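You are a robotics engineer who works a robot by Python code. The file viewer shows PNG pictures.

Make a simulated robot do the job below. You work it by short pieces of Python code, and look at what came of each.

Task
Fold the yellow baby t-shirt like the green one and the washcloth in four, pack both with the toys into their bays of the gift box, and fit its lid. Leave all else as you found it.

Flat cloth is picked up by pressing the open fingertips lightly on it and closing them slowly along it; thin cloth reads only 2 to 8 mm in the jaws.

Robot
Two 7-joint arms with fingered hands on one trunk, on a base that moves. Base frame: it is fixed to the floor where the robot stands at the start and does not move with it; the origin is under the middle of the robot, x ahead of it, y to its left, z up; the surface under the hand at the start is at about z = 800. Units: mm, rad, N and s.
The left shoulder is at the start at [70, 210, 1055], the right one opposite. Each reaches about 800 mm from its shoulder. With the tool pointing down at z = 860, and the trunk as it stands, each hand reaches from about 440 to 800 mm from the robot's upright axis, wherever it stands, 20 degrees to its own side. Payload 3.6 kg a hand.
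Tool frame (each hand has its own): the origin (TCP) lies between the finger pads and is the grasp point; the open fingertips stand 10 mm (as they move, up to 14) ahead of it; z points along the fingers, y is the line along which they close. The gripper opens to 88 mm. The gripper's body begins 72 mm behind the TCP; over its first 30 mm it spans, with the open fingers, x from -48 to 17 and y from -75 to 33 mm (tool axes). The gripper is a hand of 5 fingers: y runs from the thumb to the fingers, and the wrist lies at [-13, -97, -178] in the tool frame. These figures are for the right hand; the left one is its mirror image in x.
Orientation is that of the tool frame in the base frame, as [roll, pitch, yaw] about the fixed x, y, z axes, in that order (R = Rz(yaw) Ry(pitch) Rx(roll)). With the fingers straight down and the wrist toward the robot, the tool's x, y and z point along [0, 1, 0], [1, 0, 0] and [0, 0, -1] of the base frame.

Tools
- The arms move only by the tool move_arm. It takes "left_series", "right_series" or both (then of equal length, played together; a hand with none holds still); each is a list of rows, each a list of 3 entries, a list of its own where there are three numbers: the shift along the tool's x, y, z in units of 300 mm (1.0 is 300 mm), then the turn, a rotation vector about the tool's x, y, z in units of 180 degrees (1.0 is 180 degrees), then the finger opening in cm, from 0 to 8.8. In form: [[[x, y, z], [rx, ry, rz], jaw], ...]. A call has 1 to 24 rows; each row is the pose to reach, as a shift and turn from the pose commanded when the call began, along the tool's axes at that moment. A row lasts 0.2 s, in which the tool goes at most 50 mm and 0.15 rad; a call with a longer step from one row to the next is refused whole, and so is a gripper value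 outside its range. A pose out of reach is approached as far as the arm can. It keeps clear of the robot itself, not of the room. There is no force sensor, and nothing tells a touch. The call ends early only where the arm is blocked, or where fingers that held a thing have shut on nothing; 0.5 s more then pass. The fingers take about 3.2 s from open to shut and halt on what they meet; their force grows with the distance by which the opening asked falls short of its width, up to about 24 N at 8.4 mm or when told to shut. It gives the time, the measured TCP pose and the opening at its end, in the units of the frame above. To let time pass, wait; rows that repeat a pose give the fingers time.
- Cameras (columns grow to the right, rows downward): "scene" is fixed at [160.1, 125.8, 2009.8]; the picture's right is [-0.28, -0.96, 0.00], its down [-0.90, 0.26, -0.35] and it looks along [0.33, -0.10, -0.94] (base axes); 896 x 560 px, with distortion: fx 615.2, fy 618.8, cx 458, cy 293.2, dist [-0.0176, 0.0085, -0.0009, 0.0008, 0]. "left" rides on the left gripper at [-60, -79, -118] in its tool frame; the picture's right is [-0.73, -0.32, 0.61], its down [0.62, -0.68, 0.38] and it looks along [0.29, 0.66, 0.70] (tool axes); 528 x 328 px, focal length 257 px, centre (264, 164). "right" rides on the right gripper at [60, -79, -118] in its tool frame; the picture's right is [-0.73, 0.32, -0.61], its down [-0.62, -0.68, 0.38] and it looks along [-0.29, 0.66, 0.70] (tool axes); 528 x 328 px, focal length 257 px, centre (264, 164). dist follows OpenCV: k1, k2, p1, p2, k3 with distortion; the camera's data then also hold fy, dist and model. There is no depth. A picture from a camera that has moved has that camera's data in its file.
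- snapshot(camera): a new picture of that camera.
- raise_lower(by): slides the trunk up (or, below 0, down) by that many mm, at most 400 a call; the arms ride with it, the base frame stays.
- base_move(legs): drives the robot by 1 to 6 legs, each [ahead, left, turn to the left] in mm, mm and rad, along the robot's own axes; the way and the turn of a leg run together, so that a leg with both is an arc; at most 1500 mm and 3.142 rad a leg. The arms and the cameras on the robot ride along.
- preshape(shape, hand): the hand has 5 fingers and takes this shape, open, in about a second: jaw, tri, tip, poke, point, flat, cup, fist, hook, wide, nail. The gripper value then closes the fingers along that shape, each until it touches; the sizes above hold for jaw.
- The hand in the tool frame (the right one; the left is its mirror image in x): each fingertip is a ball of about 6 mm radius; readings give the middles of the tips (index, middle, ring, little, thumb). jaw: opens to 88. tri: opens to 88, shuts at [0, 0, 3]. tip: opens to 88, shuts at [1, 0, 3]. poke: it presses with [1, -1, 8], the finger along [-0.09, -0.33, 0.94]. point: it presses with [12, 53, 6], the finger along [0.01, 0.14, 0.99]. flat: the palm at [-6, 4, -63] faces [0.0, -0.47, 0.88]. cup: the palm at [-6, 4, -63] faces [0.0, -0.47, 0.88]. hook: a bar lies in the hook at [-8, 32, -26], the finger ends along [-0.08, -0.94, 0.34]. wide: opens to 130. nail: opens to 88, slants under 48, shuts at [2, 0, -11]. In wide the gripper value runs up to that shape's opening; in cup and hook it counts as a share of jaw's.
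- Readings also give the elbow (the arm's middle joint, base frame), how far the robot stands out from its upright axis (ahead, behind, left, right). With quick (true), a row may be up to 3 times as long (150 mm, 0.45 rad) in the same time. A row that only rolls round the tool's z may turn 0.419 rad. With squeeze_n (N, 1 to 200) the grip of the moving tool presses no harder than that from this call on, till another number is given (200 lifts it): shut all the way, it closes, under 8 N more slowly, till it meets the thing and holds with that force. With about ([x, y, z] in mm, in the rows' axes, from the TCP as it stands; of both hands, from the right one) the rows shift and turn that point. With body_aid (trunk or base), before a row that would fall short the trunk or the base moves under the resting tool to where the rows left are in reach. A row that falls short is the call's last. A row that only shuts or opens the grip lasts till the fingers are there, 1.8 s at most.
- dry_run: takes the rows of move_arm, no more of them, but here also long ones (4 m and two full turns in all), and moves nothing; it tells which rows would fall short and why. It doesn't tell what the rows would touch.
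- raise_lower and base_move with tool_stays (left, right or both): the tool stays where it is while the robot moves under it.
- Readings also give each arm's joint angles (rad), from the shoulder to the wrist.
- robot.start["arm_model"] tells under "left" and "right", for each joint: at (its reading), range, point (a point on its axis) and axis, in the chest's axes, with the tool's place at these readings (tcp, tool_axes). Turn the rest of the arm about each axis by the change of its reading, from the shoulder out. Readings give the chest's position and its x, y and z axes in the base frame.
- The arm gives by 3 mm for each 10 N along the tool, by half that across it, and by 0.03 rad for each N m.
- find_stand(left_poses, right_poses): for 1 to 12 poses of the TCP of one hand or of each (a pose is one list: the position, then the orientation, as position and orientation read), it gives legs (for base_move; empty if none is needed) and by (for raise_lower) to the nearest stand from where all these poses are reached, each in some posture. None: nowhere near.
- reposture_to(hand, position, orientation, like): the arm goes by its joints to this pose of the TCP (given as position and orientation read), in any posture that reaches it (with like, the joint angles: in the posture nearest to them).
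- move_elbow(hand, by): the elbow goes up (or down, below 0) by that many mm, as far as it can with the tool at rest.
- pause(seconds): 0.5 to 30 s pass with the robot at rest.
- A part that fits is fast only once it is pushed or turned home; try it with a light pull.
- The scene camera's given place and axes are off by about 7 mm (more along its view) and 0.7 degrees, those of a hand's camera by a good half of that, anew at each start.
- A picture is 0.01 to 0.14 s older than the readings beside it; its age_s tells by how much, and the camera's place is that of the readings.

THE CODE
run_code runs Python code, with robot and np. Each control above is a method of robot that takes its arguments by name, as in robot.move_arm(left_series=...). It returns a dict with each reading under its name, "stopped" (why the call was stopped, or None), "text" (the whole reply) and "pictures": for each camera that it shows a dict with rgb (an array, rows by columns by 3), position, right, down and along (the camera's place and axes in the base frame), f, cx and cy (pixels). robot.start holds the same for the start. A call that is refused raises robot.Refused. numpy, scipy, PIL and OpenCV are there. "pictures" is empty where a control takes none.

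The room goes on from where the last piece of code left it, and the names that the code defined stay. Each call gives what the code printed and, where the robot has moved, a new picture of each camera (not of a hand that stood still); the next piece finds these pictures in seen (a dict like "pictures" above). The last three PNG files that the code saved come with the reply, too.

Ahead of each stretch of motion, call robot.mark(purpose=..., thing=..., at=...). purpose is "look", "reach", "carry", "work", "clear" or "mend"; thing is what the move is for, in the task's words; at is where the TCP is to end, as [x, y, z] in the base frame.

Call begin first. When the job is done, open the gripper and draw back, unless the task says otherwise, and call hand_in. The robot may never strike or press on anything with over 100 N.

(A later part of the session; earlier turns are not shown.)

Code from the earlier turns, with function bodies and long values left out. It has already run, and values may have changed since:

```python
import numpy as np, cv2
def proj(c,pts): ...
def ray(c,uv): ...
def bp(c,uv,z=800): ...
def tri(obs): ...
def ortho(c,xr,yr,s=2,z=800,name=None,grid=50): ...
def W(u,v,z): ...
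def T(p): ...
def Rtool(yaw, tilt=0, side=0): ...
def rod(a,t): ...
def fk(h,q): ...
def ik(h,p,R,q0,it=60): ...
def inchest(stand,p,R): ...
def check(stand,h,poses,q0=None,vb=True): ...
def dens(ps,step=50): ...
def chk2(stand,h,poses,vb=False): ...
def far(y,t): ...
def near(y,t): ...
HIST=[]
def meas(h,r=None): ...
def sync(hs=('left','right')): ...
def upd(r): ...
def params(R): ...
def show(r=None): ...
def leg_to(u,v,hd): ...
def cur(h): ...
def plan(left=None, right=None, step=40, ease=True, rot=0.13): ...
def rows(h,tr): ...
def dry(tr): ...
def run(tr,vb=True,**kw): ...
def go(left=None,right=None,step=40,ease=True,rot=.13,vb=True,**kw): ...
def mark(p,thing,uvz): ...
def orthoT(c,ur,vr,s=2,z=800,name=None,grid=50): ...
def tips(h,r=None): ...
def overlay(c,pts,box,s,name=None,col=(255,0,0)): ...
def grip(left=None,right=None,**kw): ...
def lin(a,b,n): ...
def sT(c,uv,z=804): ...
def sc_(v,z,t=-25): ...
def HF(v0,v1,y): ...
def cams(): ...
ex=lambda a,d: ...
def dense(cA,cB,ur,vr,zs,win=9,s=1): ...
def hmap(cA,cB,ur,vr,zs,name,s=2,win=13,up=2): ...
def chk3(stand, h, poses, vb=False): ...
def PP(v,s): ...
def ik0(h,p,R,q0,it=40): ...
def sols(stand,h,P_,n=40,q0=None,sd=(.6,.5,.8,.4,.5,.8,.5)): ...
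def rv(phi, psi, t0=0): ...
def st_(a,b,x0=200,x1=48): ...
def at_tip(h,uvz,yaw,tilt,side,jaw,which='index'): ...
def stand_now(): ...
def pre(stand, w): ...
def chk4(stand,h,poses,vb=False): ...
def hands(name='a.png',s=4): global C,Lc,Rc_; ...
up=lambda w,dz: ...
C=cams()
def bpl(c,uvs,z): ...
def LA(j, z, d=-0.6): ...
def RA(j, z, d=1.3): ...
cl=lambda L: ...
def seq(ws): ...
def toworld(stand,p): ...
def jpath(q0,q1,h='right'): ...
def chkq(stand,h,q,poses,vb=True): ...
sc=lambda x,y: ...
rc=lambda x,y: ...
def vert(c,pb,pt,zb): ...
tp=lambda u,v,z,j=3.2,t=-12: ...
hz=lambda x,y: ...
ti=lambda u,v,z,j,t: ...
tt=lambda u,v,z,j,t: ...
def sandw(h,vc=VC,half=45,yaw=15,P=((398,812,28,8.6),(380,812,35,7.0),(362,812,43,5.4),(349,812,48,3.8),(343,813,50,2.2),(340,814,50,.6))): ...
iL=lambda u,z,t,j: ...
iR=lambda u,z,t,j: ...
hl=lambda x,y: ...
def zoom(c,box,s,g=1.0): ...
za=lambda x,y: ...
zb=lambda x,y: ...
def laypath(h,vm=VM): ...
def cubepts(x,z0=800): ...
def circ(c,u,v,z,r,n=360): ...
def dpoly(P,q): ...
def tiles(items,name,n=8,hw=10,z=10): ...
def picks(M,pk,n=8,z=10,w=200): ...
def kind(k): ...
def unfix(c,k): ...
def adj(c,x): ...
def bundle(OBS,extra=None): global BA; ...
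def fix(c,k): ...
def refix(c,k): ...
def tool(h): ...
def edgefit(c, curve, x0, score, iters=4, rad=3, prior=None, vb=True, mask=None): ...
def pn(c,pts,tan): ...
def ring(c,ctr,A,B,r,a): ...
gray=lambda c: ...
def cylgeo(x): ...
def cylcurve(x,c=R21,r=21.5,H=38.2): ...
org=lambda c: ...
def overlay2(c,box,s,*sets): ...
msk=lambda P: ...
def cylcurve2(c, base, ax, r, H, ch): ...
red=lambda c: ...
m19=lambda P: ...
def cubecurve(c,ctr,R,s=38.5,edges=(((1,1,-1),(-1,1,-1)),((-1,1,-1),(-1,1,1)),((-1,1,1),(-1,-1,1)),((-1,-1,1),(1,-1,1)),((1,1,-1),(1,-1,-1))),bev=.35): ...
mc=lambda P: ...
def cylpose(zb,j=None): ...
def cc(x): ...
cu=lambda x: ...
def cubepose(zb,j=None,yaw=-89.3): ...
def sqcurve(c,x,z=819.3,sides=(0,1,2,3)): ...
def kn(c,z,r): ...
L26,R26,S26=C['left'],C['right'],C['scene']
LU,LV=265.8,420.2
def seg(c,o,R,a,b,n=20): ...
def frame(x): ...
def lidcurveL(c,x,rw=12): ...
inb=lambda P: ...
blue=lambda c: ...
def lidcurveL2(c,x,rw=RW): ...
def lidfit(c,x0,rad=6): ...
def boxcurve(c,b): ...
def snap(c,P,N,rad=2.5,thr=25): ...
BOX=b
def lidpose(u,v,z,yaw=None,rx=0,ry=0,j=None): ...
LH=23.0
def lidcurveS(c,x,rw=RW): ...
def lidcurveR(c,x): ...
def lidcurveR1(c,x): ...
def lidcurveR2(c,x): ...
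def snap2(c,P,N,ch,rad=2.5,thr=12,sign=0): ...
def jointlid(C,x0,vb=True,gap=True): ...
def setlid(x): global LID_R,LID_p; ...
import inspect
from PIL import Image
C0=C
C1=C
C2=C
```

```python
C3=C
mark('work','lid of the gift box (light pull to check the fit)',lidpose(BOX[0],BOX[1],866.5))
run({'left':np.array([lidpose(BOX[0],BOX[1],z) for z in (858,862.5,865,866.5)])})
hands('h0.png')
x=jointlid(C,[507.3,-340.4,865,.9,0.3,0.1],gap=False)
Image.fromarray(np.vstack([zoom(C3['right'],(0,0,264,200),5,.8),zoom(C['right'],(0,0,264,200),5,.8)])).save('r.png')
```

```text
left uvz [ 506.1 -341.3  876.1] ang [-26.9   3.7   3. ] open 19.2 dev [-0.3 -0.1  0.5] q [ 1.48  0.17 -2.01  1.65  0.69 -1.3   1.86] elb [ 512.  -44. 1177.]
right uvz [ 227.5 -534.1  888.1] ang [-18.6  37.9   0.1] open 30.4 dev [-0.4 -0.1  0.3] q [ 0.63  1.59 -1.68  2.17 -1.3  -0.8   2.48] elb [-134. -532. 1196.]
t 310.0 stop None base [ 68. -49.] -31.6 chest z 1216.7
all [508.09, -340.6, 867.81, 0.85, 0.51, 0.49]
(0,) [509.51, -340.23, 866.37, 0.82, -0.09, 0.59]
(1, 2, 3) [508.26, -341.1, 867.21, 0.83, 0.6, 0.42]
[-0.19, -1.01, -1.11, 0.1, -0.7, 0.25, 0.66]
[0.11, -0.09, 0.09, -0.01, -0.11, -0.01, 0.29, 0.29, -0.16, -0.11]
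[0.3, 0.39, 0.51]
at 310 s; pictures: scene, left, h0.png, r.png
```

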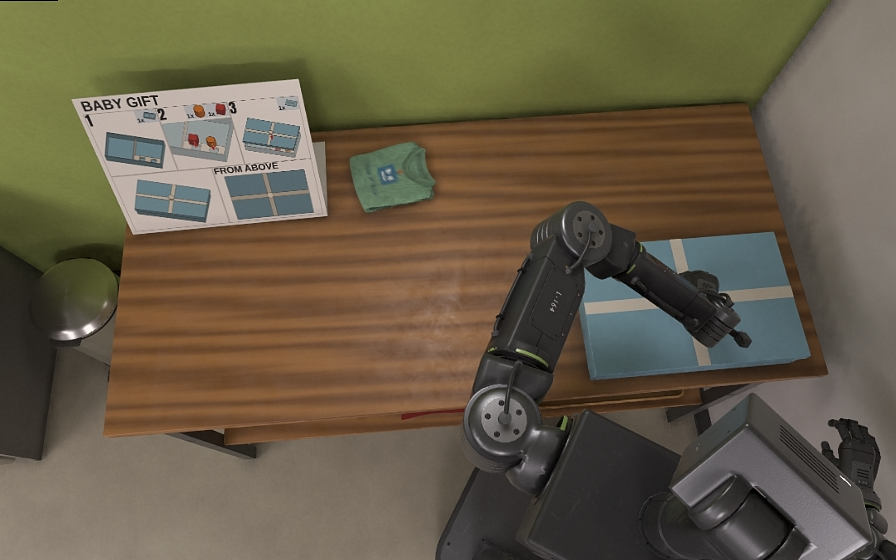

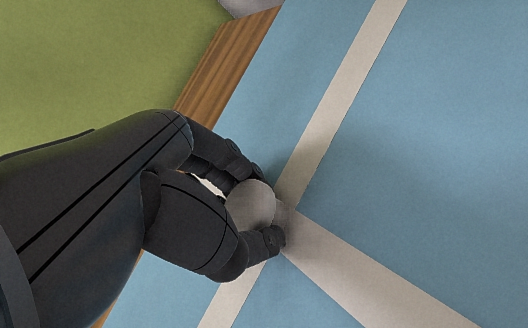

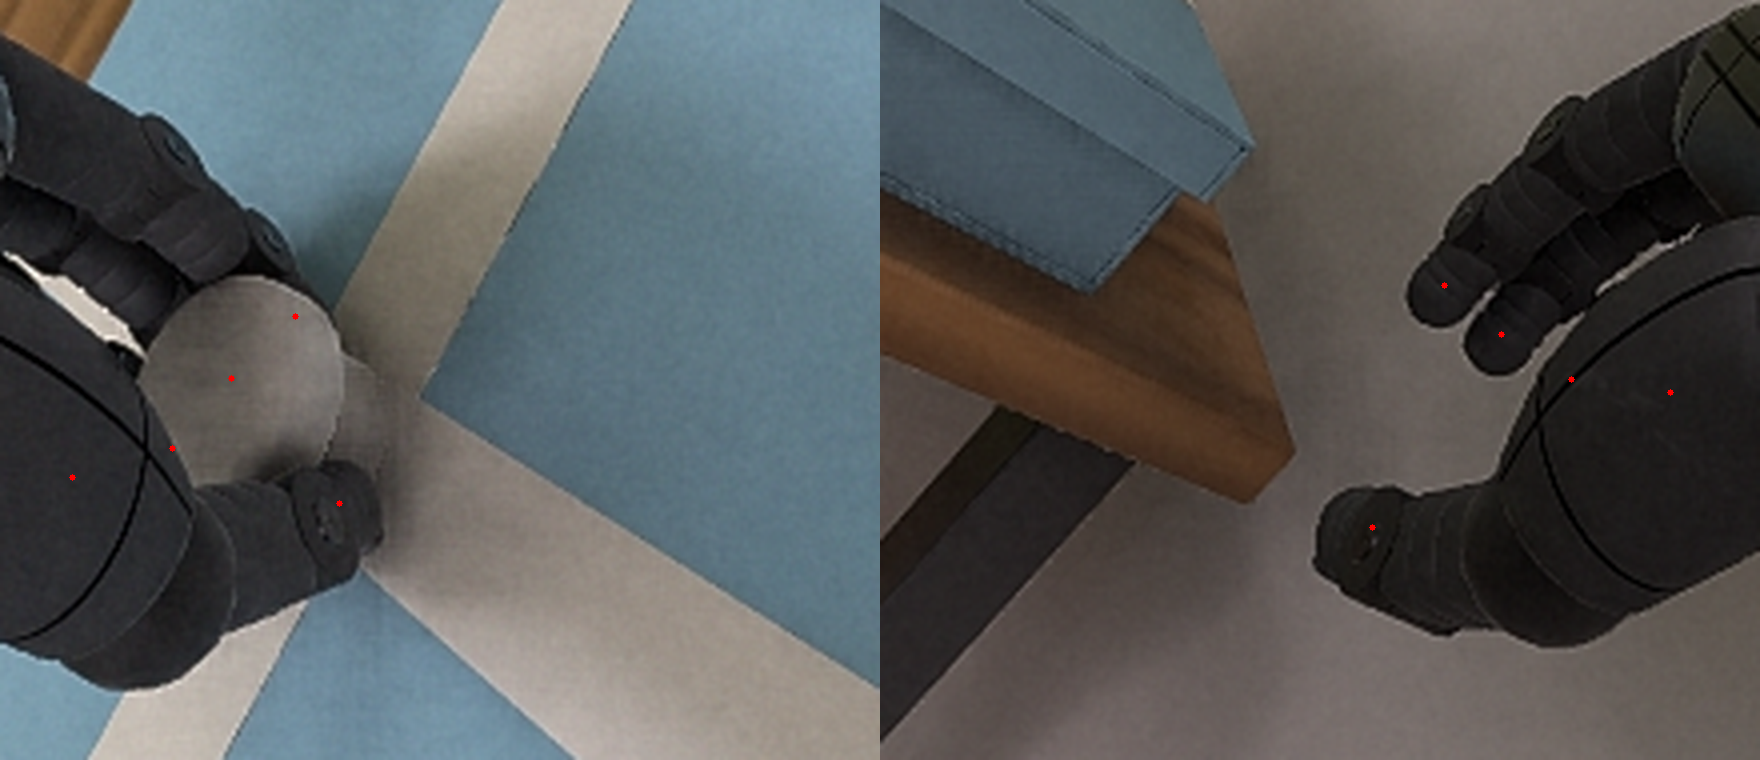

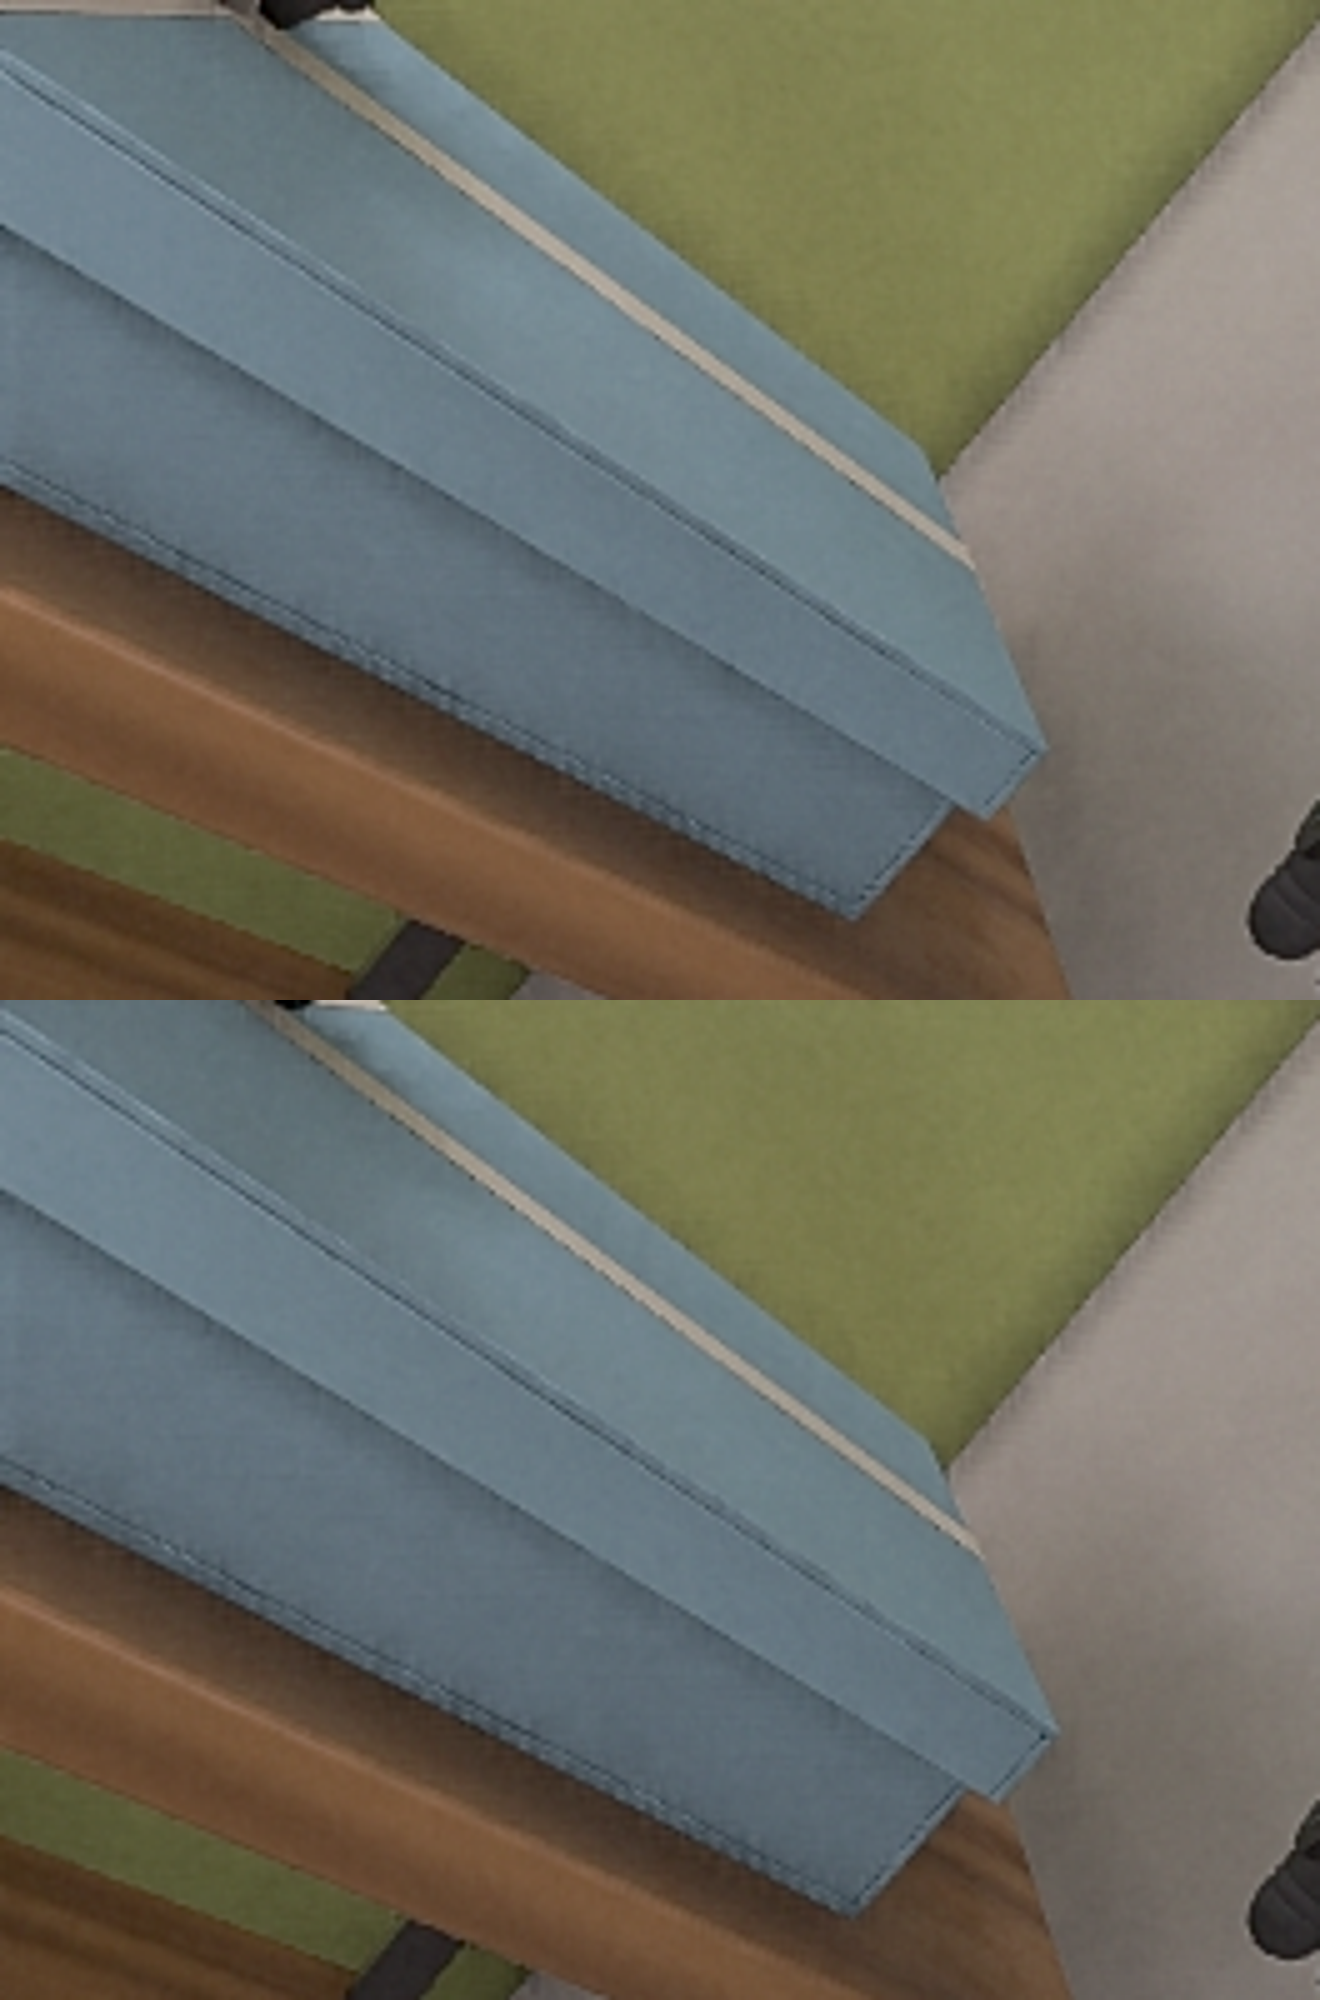

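```python
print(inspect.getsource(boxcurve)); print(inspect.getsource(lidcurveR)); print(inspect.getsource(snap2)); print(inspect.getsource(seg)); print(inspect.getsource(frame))
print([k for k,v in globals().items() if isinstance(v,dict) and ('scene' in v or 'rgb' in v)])
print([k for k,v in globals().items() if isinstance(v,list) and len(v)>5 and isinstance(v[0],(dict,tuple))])
# mean of several scene pictures for a sharper card
S=np.mean([robot.snapshot(camera='scene')['pictures']['scene']['rgb'].astype(float) for i in range(6)],0)
Image.fromarray(S[75:240,70:335].astype(np.uint8)).resize((265*6,165*6),Image.LANCZOS).save('card.png')
Image.fromarray(np.hstack([zoom(c['right'],(150,120,225,195),8,.7) for c in (C1,C3,C)])).save('r.png')
```

```text
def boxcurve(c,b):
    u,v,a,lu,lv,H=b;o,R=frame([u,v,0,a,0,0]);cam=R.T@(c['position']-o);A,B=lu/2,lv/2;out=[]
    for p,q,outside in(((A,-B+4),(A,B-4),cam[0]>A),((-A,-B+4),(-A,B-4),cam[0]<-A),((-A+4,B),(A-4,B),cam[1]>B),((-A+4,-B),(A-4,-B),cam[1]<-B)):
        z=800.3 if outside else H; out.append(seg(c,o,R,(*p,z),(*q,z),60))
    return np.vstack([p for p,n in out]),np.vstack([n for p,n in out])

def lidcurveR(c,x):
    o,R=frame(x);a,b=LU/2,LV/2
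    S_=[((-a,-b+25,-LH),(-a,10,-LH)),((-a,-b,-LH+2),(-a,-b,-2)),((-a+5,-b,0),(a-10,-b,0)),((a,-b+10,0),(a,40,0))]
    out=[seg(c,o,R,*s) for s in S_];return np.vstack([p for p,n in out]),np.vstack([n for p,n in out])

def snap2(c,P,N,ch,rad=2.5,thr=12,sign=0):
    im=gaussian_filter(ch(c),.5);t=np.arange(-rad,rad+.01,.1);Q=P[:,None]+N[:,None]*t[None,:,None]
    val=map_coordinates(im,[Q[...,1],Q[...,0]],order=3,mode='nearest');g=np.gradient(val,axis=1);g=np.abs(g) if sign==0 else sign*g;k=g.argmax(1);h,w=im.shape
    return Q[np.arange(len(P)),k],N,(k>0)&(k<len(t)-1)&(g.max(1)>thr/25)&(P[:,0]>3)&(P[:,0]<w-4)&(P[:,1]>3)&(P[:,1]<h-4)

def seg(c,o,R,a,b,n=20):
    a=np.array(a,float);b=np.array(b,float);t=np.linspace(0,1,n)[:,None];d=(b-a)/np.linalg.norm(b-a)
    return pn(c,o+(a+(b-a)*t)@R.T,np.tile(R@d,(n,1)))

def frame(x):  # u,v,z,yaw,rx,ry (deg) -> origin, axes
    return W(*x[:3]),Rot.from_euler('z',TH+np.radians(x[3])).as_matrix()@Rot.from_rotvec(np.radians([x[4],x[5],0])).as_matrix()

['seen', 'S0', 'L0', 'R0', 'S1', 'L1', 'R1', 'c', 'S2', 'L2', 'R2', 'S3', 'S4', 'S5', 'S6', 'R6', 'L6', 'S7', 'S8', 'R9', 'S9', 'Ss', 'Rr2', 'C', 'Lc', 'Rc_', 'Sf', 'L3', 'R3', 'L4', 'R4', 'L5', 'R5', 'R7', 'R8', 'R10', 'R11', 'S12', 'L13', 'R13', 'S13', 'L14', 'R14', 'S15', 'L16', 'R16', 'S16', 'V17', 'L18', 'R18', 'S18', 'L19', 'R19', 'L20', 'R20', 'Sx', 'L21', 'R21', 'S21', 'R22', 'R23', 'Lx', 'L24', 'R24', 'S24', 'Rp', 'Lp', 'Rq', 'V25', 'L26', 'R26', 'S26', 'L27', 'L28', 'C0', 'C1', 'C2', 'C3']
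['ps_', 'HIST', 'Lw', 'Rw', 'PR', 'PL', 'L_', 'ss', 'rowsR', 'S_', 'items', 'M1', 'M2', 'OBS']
at 310 s; pictures: card.png, r.png
```

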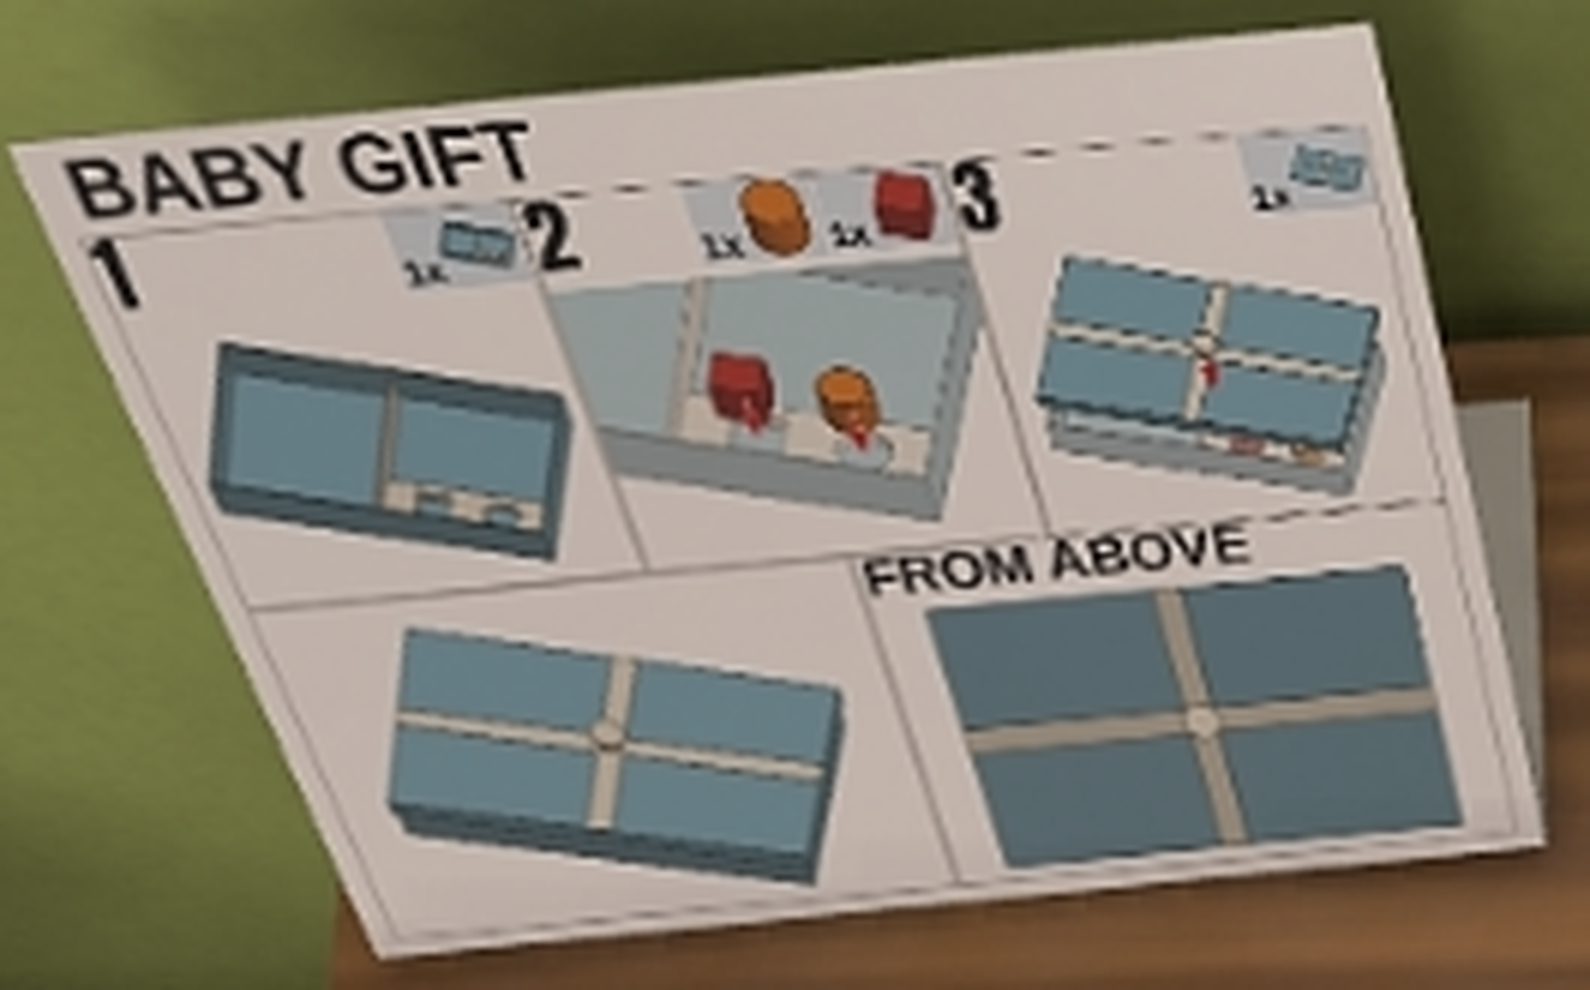

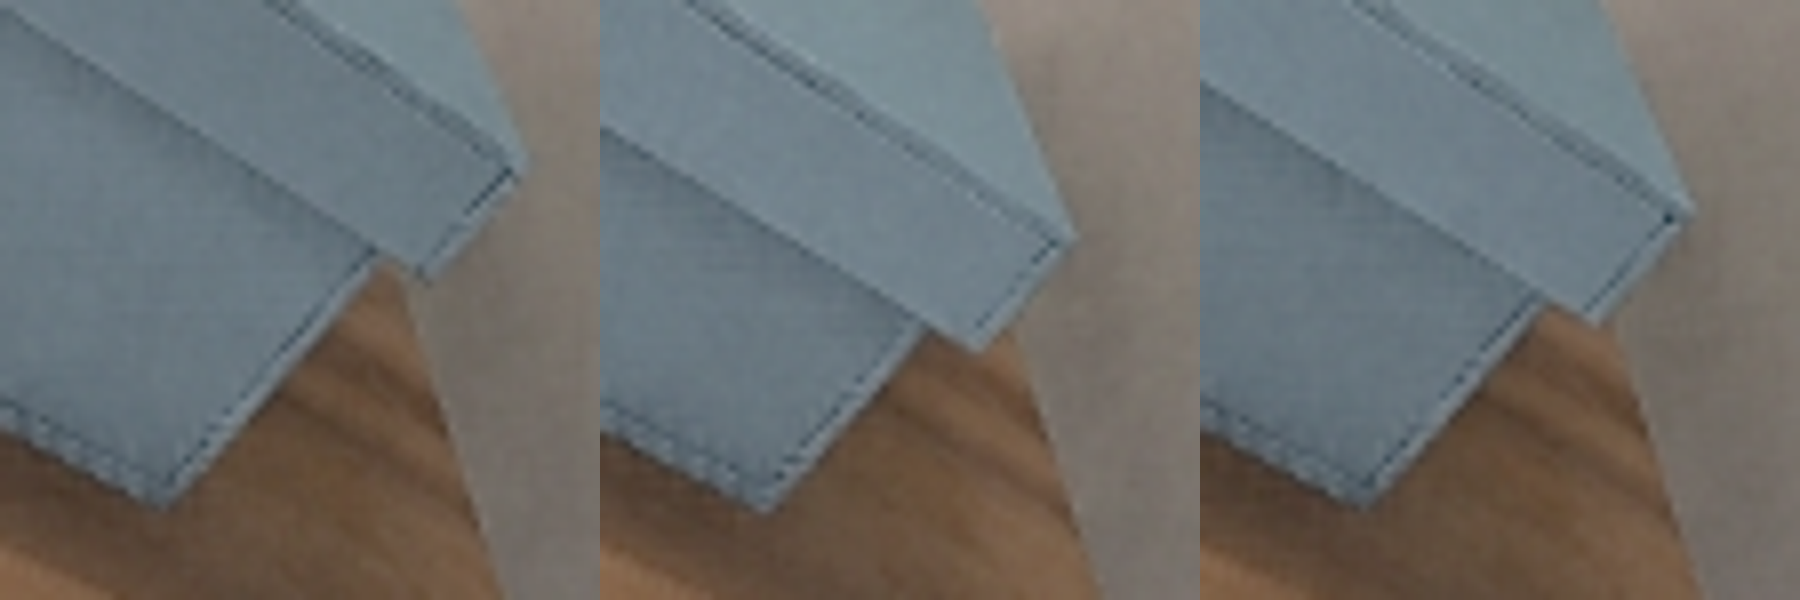

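```python
print(len(HIST), type(HIST[-1]), HIST[-1].keys() if isinstance(HIST[-1],dict) else [type(a) for a in HIST[-1]])
for i in range(len(HIST)-16,len(HIST)):
    H=HIST[i]
    cc=H if isinstance(H,dict) else [a for a in H if isinstance(a,dict)][0]
    try: print(i, np.round(T(cc['right']['position']),1), np.round(T(cc['left']['position']),1))
    except Exception as e: print(i,e, cc.keys())
print(LU,LV,LH)
```

```text
102 <class 'dict'> dict_keys(['stopped', 'text', 'time_s', 'left_position', 'left_orientation', 'left_opening', 'left_shape', 'left_fingertips', 'left_joint angles', 'left_elbow', 'right_position', 'right_orientation', 'right_opening', 'right_shape', 'right_fingertips', 'right_joint angles', 'right_elbow', "left joints allow a turn about the tool's z of", 'trunk travel left (down, up)', 'robot x, y, heading', 'stands out', 'chest position', 'chest axes', 'pictures'])
86 'right' dict_keys(['stopped', 'text', 'time_s', 'left_position', 'left_orientation', 'left_opening', 'left_shape', 'left_fingertips', 'left_joint angles', 'left_elbow', 'right_position', 'right_orientation', 'right_opening', 'right_shape', 'right_fingertips', 'right_joint angles', 'right_elbow', "right joints allow a turn about the tool's z of", 'trunk travel left (down, up)', 'robot x, y, heading', 'stands out', 'chest position', 'chest axes', 'pictures'])
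87 'right' dict_keys(['stopped', 'text', 'time_s', 'left_position', 'left_orientation', 'left_opening', 'left_shape', 'left_fingertips', 'left_joint angles', 'left_elbow', 'right_position', 'right_orientation', 'right_opening', 'right_shape', 'right_fingertips', 'right_joint angles', 'right_elbow', "right joints allow a turn about the tool's z of", 'trunk travel left (down, up)', 'robot x, y, heading', 'stands out', 'chest position', 'chest axes', 'pictures'])
88 'right' dict_keys(['stopped', 'text', 'time_s', 'left_position', 'left_orientation', 'left_opening', 'left_shape', 'left_fingertips', 'left_joint angles', 'left_elbow', 'right_position', 'right_orientation', 'right_opening', 'right_shape', 'right_fingertips', 'right_joint angles', 'right_elbow', "left joints allow a turn about the tool's z of", "right joints allow a turn about the tool's z of", 'trunk travel left (down, up)', 'robot x, y, heading', 'stands out', 'chest position', 'chest axes', 'pictures'])
89 'right' dict_keys(['stopped', 'text', 'time_s', 'left_position', 'left_orientation', 'left_opening', 'left_shape', 'left_fingertips', 'left_joint angles', 'left_elbow', 'right_position', 'right_orientation', 'right_opening', 'right_shape', 'right_fingertips', 'right_joint angles', 'right_elbow', "left joints allow a turn about the tool's z of", 'trunk travel left (down, up)', 'robot x, y, heading', 'stands out', 'chest position', 'chest axes', 'pictures'])
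90 'right' dict_keys(['stopped', 'text', 'time_s', 'left_position', 'left_orientation', 'left_opening', 'left_shape', 'left_fingertips', 'left_joint angles', 'left_elbow', 'right_position', 'right_orientation', 'right_opening', 'right_shape', 'right_fingertips', 'right_joint angles', 'right_elbow', "left joints allow a turn about the tool's z of", 'trunk travel left (down, up)', 'robot x, y, heading', 'stands out', 'chest position', 'chest axes', 'pictures'])
91 'right' dict_keys(['stopped', 'text', 'time_s', 'left_position', 'left_orientation', 'left_opening', 'left_shape', 'left_fingertips', 'left_joint angles', 'left_elbow', 'right_position', 'right_orientation', 'right_opening', 'right_shape', 'right_fingertips', 'right_joint angles', 'right_elbow', 'trunk travel left (down, up)', 'robot x, y, heading', 'stands out', 'chest position', 'chest axes', 'pictures'])
92 'right' dict_keys(['stopped', 'text', 'time_s', 'left_position', 'left_orientation', 'left_opening', 'left_shape', 'left_fingertips', 'left_joint angles', 'left_elbow', 'right_position', 'right_orientation', 'right_opening', 'right_shape', 'right_fingertips', 'right_joint angles', 'right_elbow', "left joints allow a turn about the tool's z of", 'trunk travel left (down, up)', 'robot x, y, heading', 'stands out', 'chest position', 'chest axes', 'pictures'])
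93 'right' dict_keys(['stopped', 'text', 'time_s', 'left_position', 'left_orientation', 'left_opening', 'left_shape', 'left_fingertips', 'left_joint angles', 'left_elbow', 'right_position', 'right_orientation', 'right_opening', 'right_shape', 'right_fingertips', 'right_joint angles', 'right_elbow', "left joints allow a turn about the tool's z of", 'trunk travel left (down, up)', 'robot x, y, heading', 'stands out', 'chest position', 'chest axes', 'pictures'])
94 'right' dict_keys(['stopped', 'text', 'time_s', 'left_position', 'left_orientation', 'left_opening', 'left_shape', 'left_fingertips', 'left_joint angles', 'left_elbow', 'right_position', 'right_orientation', 'right_opening', 'right_shape', 'right_fingertips', 'right_joint angles', 'right_elbow', "left joints allow a turn about the tool's z of", 'trunk travel left (down, up)', 'robot x, y, heading', 'stands out', 'chest position', 'chest axes', 'pictures'])
95 'right' dict_keys(['stopped', 'text', 'time_s', 'left_position', 'left_orientation', 'left_opening', 'left_shape', 'left_fingertips', 'left_joint angles', 'left_elbow', 'right_position', 'right_orientation', 'right_opening', 'right_shape', 'right_fingertips', 'right_joint angles', 'right_elbow', "left joints allow a turn about the tool's z of", 'trunk travel left (down, up)', 'robot x, y, heading', 'stands out', 'chest position', 'chest axes', 'pictures'])
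96 'right' dict_keys(['stopped', 'text', 'time_s', 'left_position', 'left_orientation', 'left_opening', 'left_shape', 'left_fingertips', 'left_joint angles', 'left_elbow', 'right_position', 'right_orientation', 'right_opening', 'right_shape', 'right_fingertips', 'right_joint angles', 'right_elbow', "left joints allow a turn about the tool's z of", 'trunk travel left (down, up)', 'robot x, y, heading', 'stands out', 'chest position', 'chest axes', 'pictures'])
97 'right' dict_keys(['stopped', 'text', 'time_s', 'left_position', 'left_orientation', 'left_opening', 'left_shape', 'left_fingertips', 'left_joint angles', 'left_elbow', 'right_position', 'right_orientation', 'right_opening', 'right_shape', 'right_fingertips', 'right_joint angles', 'right_elbow', "left joints allow a turn about the tool's z of", 'trunk travel left (down, up)', 'robot x, y, heading', 'stands out', 'chest position', 'chest axes', 'pictures'])
98 'right' dict_keys(['stopped', 'text', 'time_s', 'left_position', 'left_orientation', 'left_opening', 'left_shape', 'left_fingertips', 'left_joint angles', 'left_elbow', 'right_position', 'right_orientation', 'right_opening', 'right_shape', 'right_fingertips', 'right_joint angles', 'right_elbow', "left joints allow a turn about the tool's z of", 'trunk travel left (down, up)', 'robot x, y, heading', 'stands out', 'chest position', 'chest axes', 'pictures'])
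99 'right' dict_keys(['stopped', 'text', 'time_s', 'left_position', 'left_orientation', 'left_opening', 'left_shape', 'left_fingertips', 'left_joint angles', 'left_elbow', 'right_position', 'right_orientation', 'right_opening', 'right_shape', 'right_fingertips', 'right_joint angles', 'right_elbow', "left joints allow a turn about the tool's z of", 'trunk travel left (down, up)', 'robot x, y, heading', 'stands out', 'chest position', 'chest axes', 'pictures'])
100 'right' dict_keys(['stopped', 'text', 'time_s', 'left_position', 'left_orientation', 'left_opening', 'left_shape', 'left_fingertips', 'left_joint angles', 'left_elbow', 'right_position', 'right_orientation', 'right_opening', 'right_shape', 'right_fingertips', 'right_joint angles', 'right_elbow', "left joints allow a turn about the tool's z of", 'trunk travel left (down, up)', 'robot x, y, heading', 'stands out', 'chest position', 'chest axes', 'pictures'])
101 'right' dict_keys(['stopped', 'text', 'time_s', 'left_position', 'left_orientation', 'left_opening', 'left_shape', 'left_fingertips', 'left_joint angles', 'left_elbow', 'right_position', 'right_orientation', 'right_opening', 'right_shape', 'right_fingertips', 'right_joint angles', 'right_elbow', "left joints allow a turn about the tool's z of", 'trunk travel left (down, up)', 'robot x, y, heading', 'stands out', 'chest position', 'chest axes', 'pictures'])
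265.8 420.2 23.0
at 310 s; pictures: none, as the robot has not moved
```

```python
for i in range(86,102):
    H=HIST[i]; print(i,round(H['time_s'],1),np.round(T(np.array(H['right_position'])),1),np.round(T(np.array(H['left_position'])),1),list(H['pictures']))
for n in ('R22','R23','R24','R26','Rp','Rq'):
    c_=globals()[n]; print(n,np.round(T(c_['position']),1))
print(np.round(T(C['right']['position']),1))
```

```text
86 277.5 [ 437.6 -480.2  832.6] [ 499.9 -174.5  925.1] []
87 279.9 [ 436.9 -479.9  864.2] [ 500.1 -174.7  924.9] []
88 283.3 [ 289.8 -502.2  887.8] [ 437.5 -395.1  853.2] []
89 285.2 [ 289.9 -502.2  887.8] [ 438.3 -393.   833. ] []
90 288.3 [ 289.8 -502.3  887.8] [ 451.  -373.2  914.3] []
91 289.8 [ 227.9 -534.   887.8] [ 412.3 -440.   914.3] []
92 293.9 [ 227.9 -533.5  888.1] [ 833.5 -117.3  895.2] []
93 295.3 [ 227.8 -533.6  888. ] [ 840.6 -116.2  835.5] []
94 297.0 [ 227.9 -533.5  888.1] [ 841.1 -116.3  835.3] []
95 299.6 [ 228.  -533.5  888.1] [ 819.6 -128.6  909.5] []
96 303.7 [ 227.6 -534.   887.8] [ 504.8 -341.8  899.4] []
97 304.7 [ 227.5 -534.1  887.8] [ 505.5 -341.2  894. ] []
98 306.1 [ 227.6 -534.   887.8] [ 506.6 -341.3  886. ] []
99 307.7 [ 227.  -533.5  888.1] [ 505.9 -341.2  872.8] []
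100 308.8 [ 226.3 -533.1  888.4] [ 504.8 -341.3  872.1] []
101 310.0 [ 227.5 -534.1  888.1] [ 506.1 -341.3  876.1] []
R22 [ 381.3 -394.   974.5]
R23 [ 381.2 -394.3  955.1]
R24 [ 156.7 -425.7  934.2]
R26 [ 113.  -431.5  934.4]
Rp [ 432.1   41.5 1078.4]
Rq [ 330.8 -269.6 1049.6]
[ 112.5 -431.9  934.3]
at 310 s; pictures: none, as the robot has not moved
```

```python
def pts(c,P): 
    return pn(c,np.array([W(*p) for p in P]),np.tile([0,0,1.],(len(P),1)))[0]
def corner_pts(x,a,b,zs):
    o,R=frame(x); return [T(o+R@np.array([-a,-b,z])) for z in zs]
bx=[BOX[0],BOX[1],0,BOX[2],0,0]
Pb=corner_pts(bx,BOX[3]/2,BOX[4]/2,[800,803,840,850,858.8,860])
Pl=corner_pts([507.0,-340.94,863.53,0.91,0.54,0.11],LU/2,LV/2,[0,-3,-23])
box=(150,120,225,195)
Image.fromarray(np.hstack([overlay2(R26,box,12,pts(R26,Pb)),overlay2(C2['right'],box,12,pts(C2['right'],Pb),pts(C2['right'],Pl))])).save('r.png')
Image.fromarray(np.vstack([zoom(R26,(0,0,264,184),5,.8),zoom(C2['right'],(0,0,264,184),5,.8)])).save('r2.png')
```

```text
at 310 s; pictures: r.png, r2.png
```

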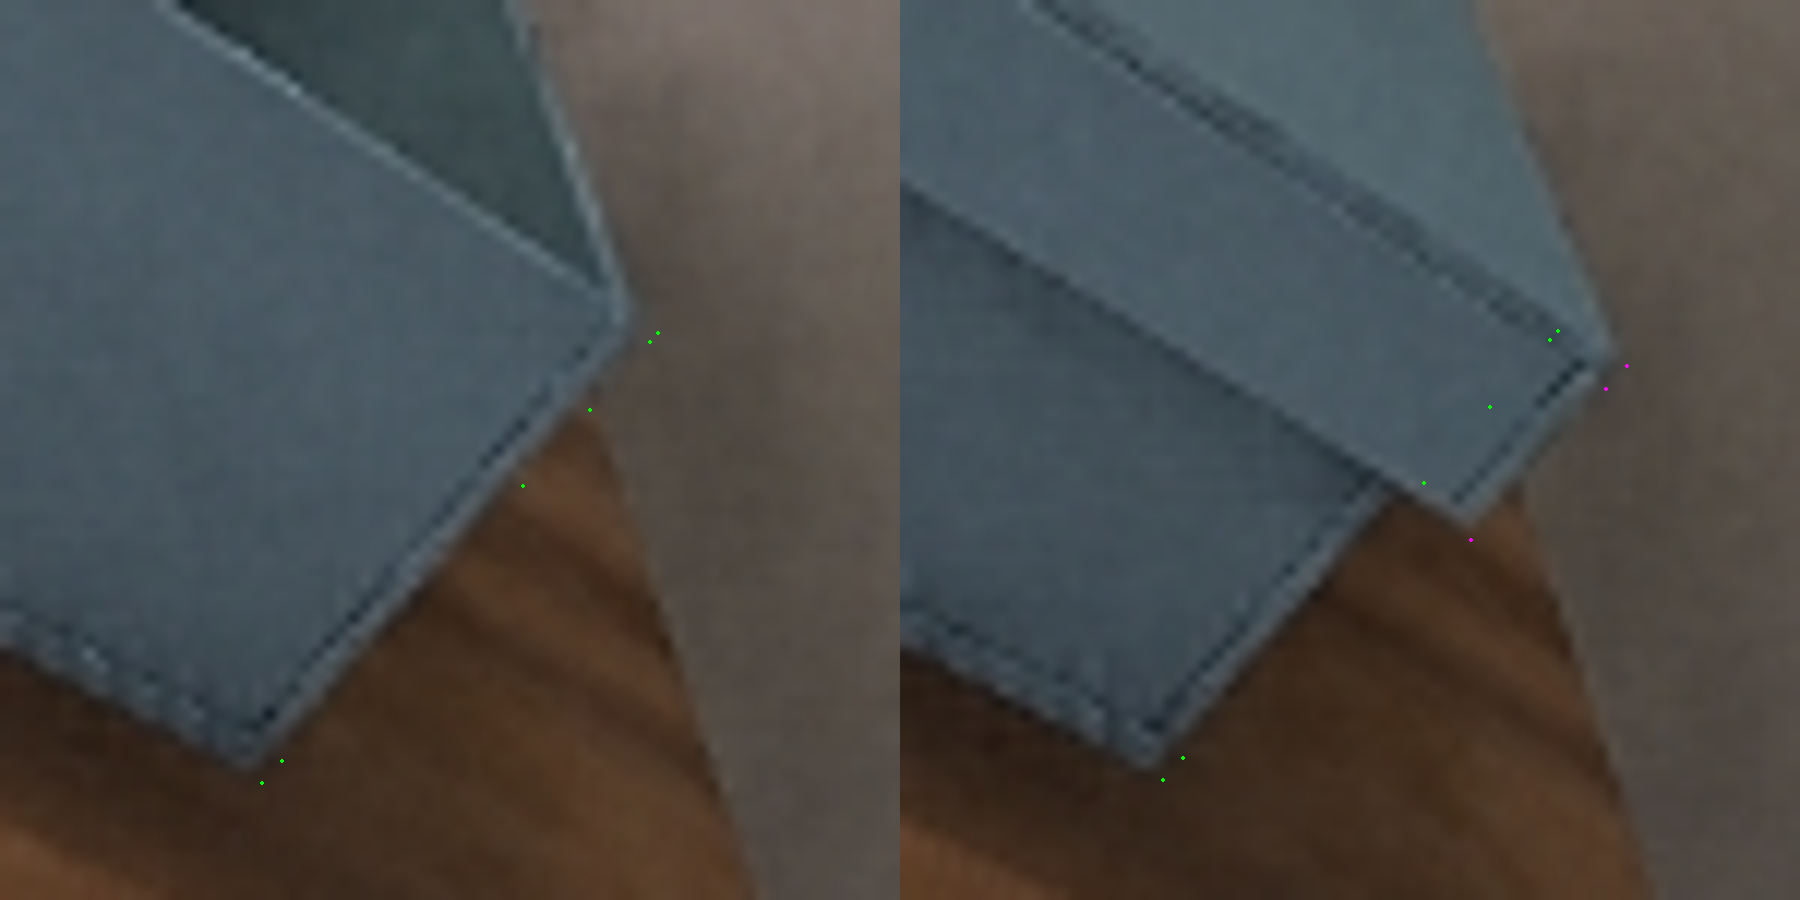

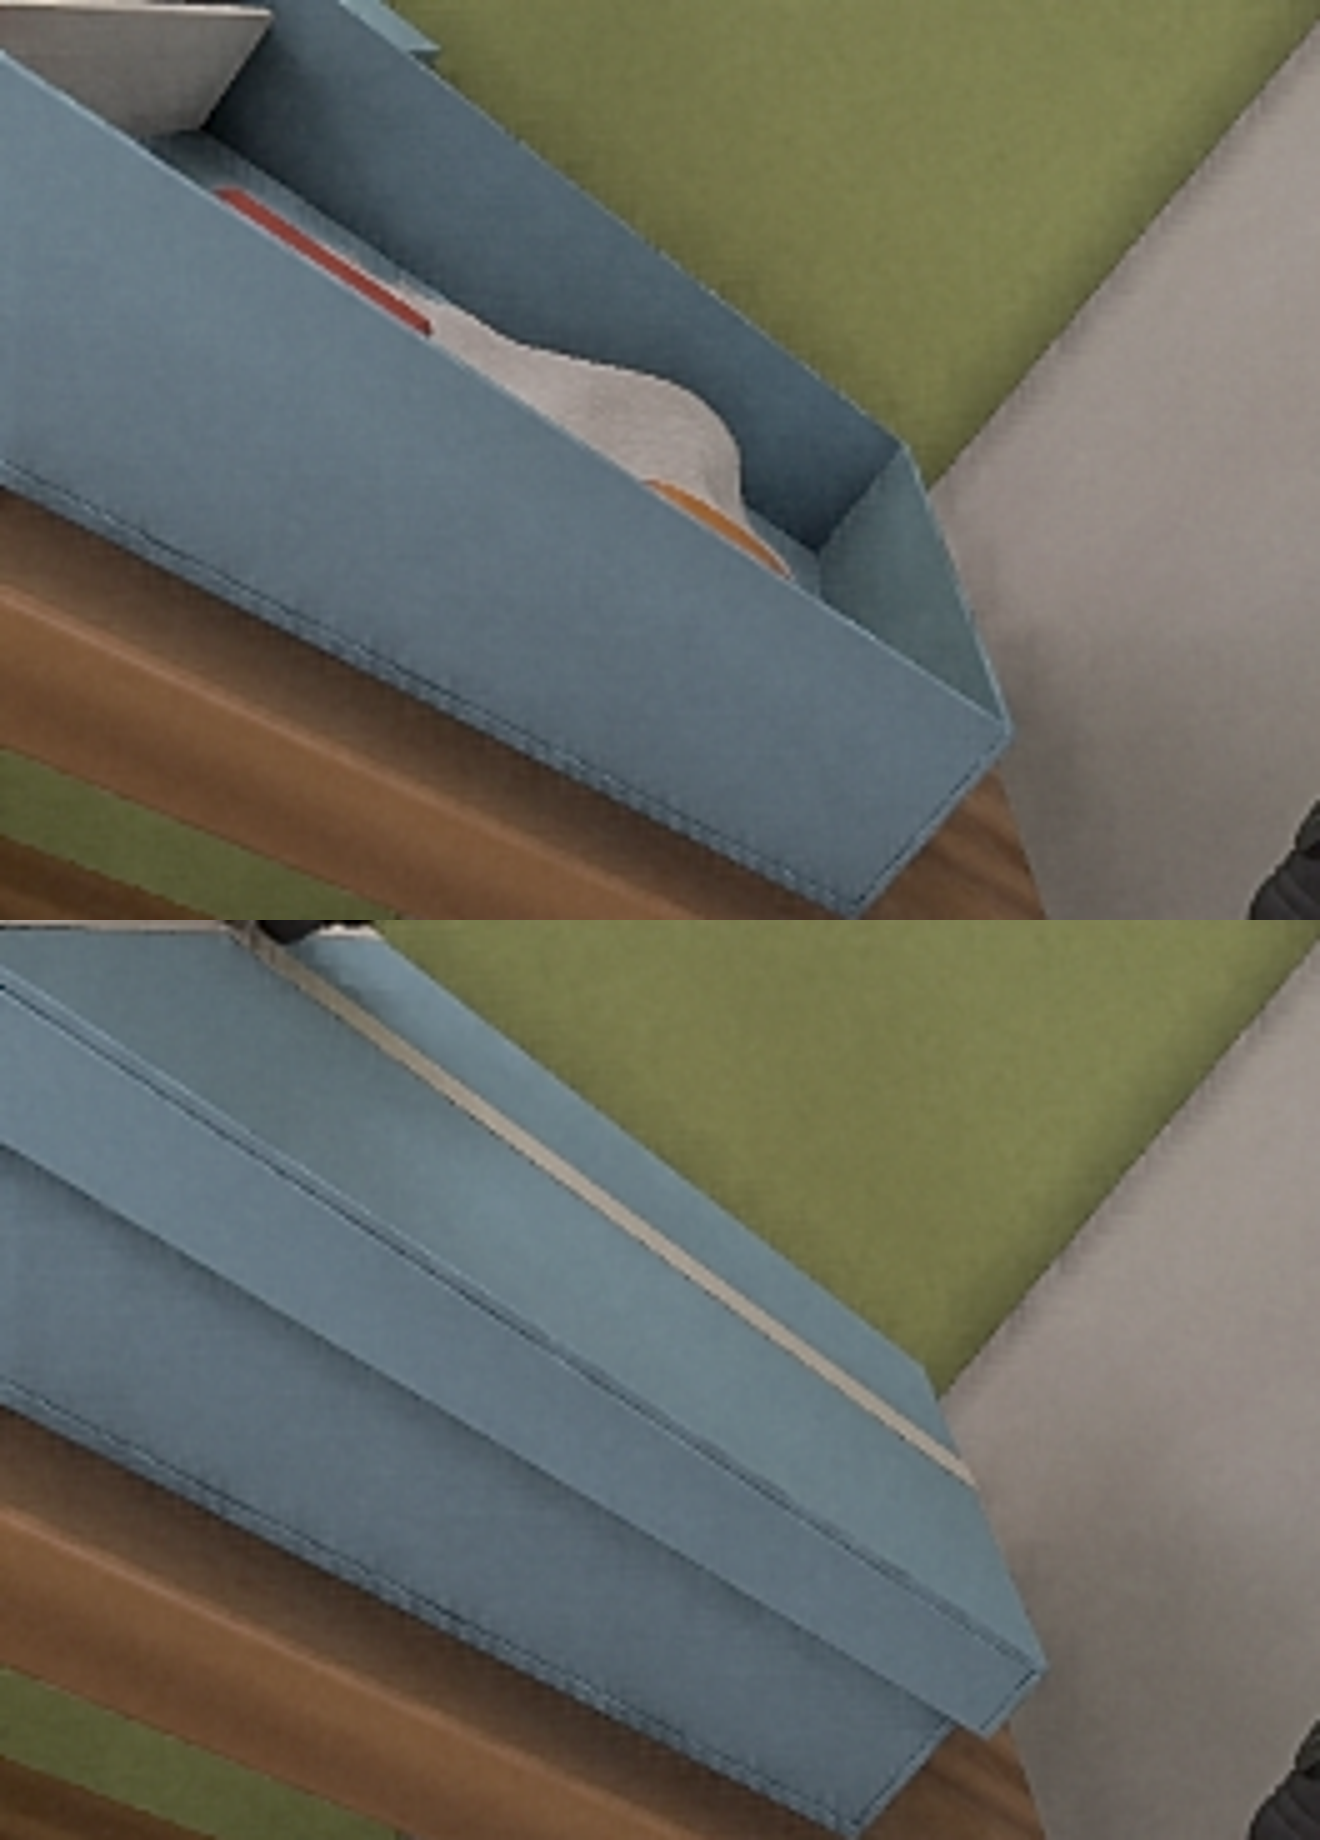

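```python
setlid([508.9,-340.65,866.8,.83,.25,.5])
LP=lambda z:lidpose(507.6,-340.4,z,.62,.15,.1)
mark('work','lid of the gift box (lift clear to press it home again)',LP(888))
run({'left':np.array([LP(z) for z in (869,875,882,886.5,888)])})
hands('h0.png')
x=jointlid(C,[507.6,-340.4,888,.62,.15,.1],gap=False)
Image.fromarray(np.vstack([zoom(C0['right'],(0,0,264,184),5,.8),zoom(C['right'],(0,0,264,184),5,.8)])).save('r.png')
```

```text
left uvz [ 504.7 -341.1  897.3] ang [-26.9   3.7   3. ] open 19.2 dev [-0.3 -0.2  0.5] q [ 1.52  0.19 -1.98  1.69  0.72 -1.34  1.84] elb [ 516.  -41. 1188.]
right uvz [ 227.6 -534.1  887.9] ang [-18.6  37.9   0.1] open 30.4 dev [-0.3 -0.2  0.1] q [ 0.63  1.59 -1.68  2.17 -1.3  -0.8   2.48] elb [-134. -532. 1196.]
t 311.5 stop None base [ 68. -49.] -31.6 chest z 1216.7
all [506.7, -340.6, 889.09, 1.5, 0.38, 0.57]
(0,) [508.05, -340.15, 887.6, 1.5, -0.09, 0.56]
(1, 2, 3) [506.87, -341.15, 888.57, 1.5, 0.51, 0.44]
[-0.1, -0.79, -0.79, 0.1, -0.8, 0.4, 0.7]
[0.2, -0.0, 0.0, 0.0, -0.1, 0.0, 0.3, 0.4, -0.1, -0.2]
[0.5, 0.71, 0.6]
at 312 s; pictures: scene, left, h0.png, r.png
```

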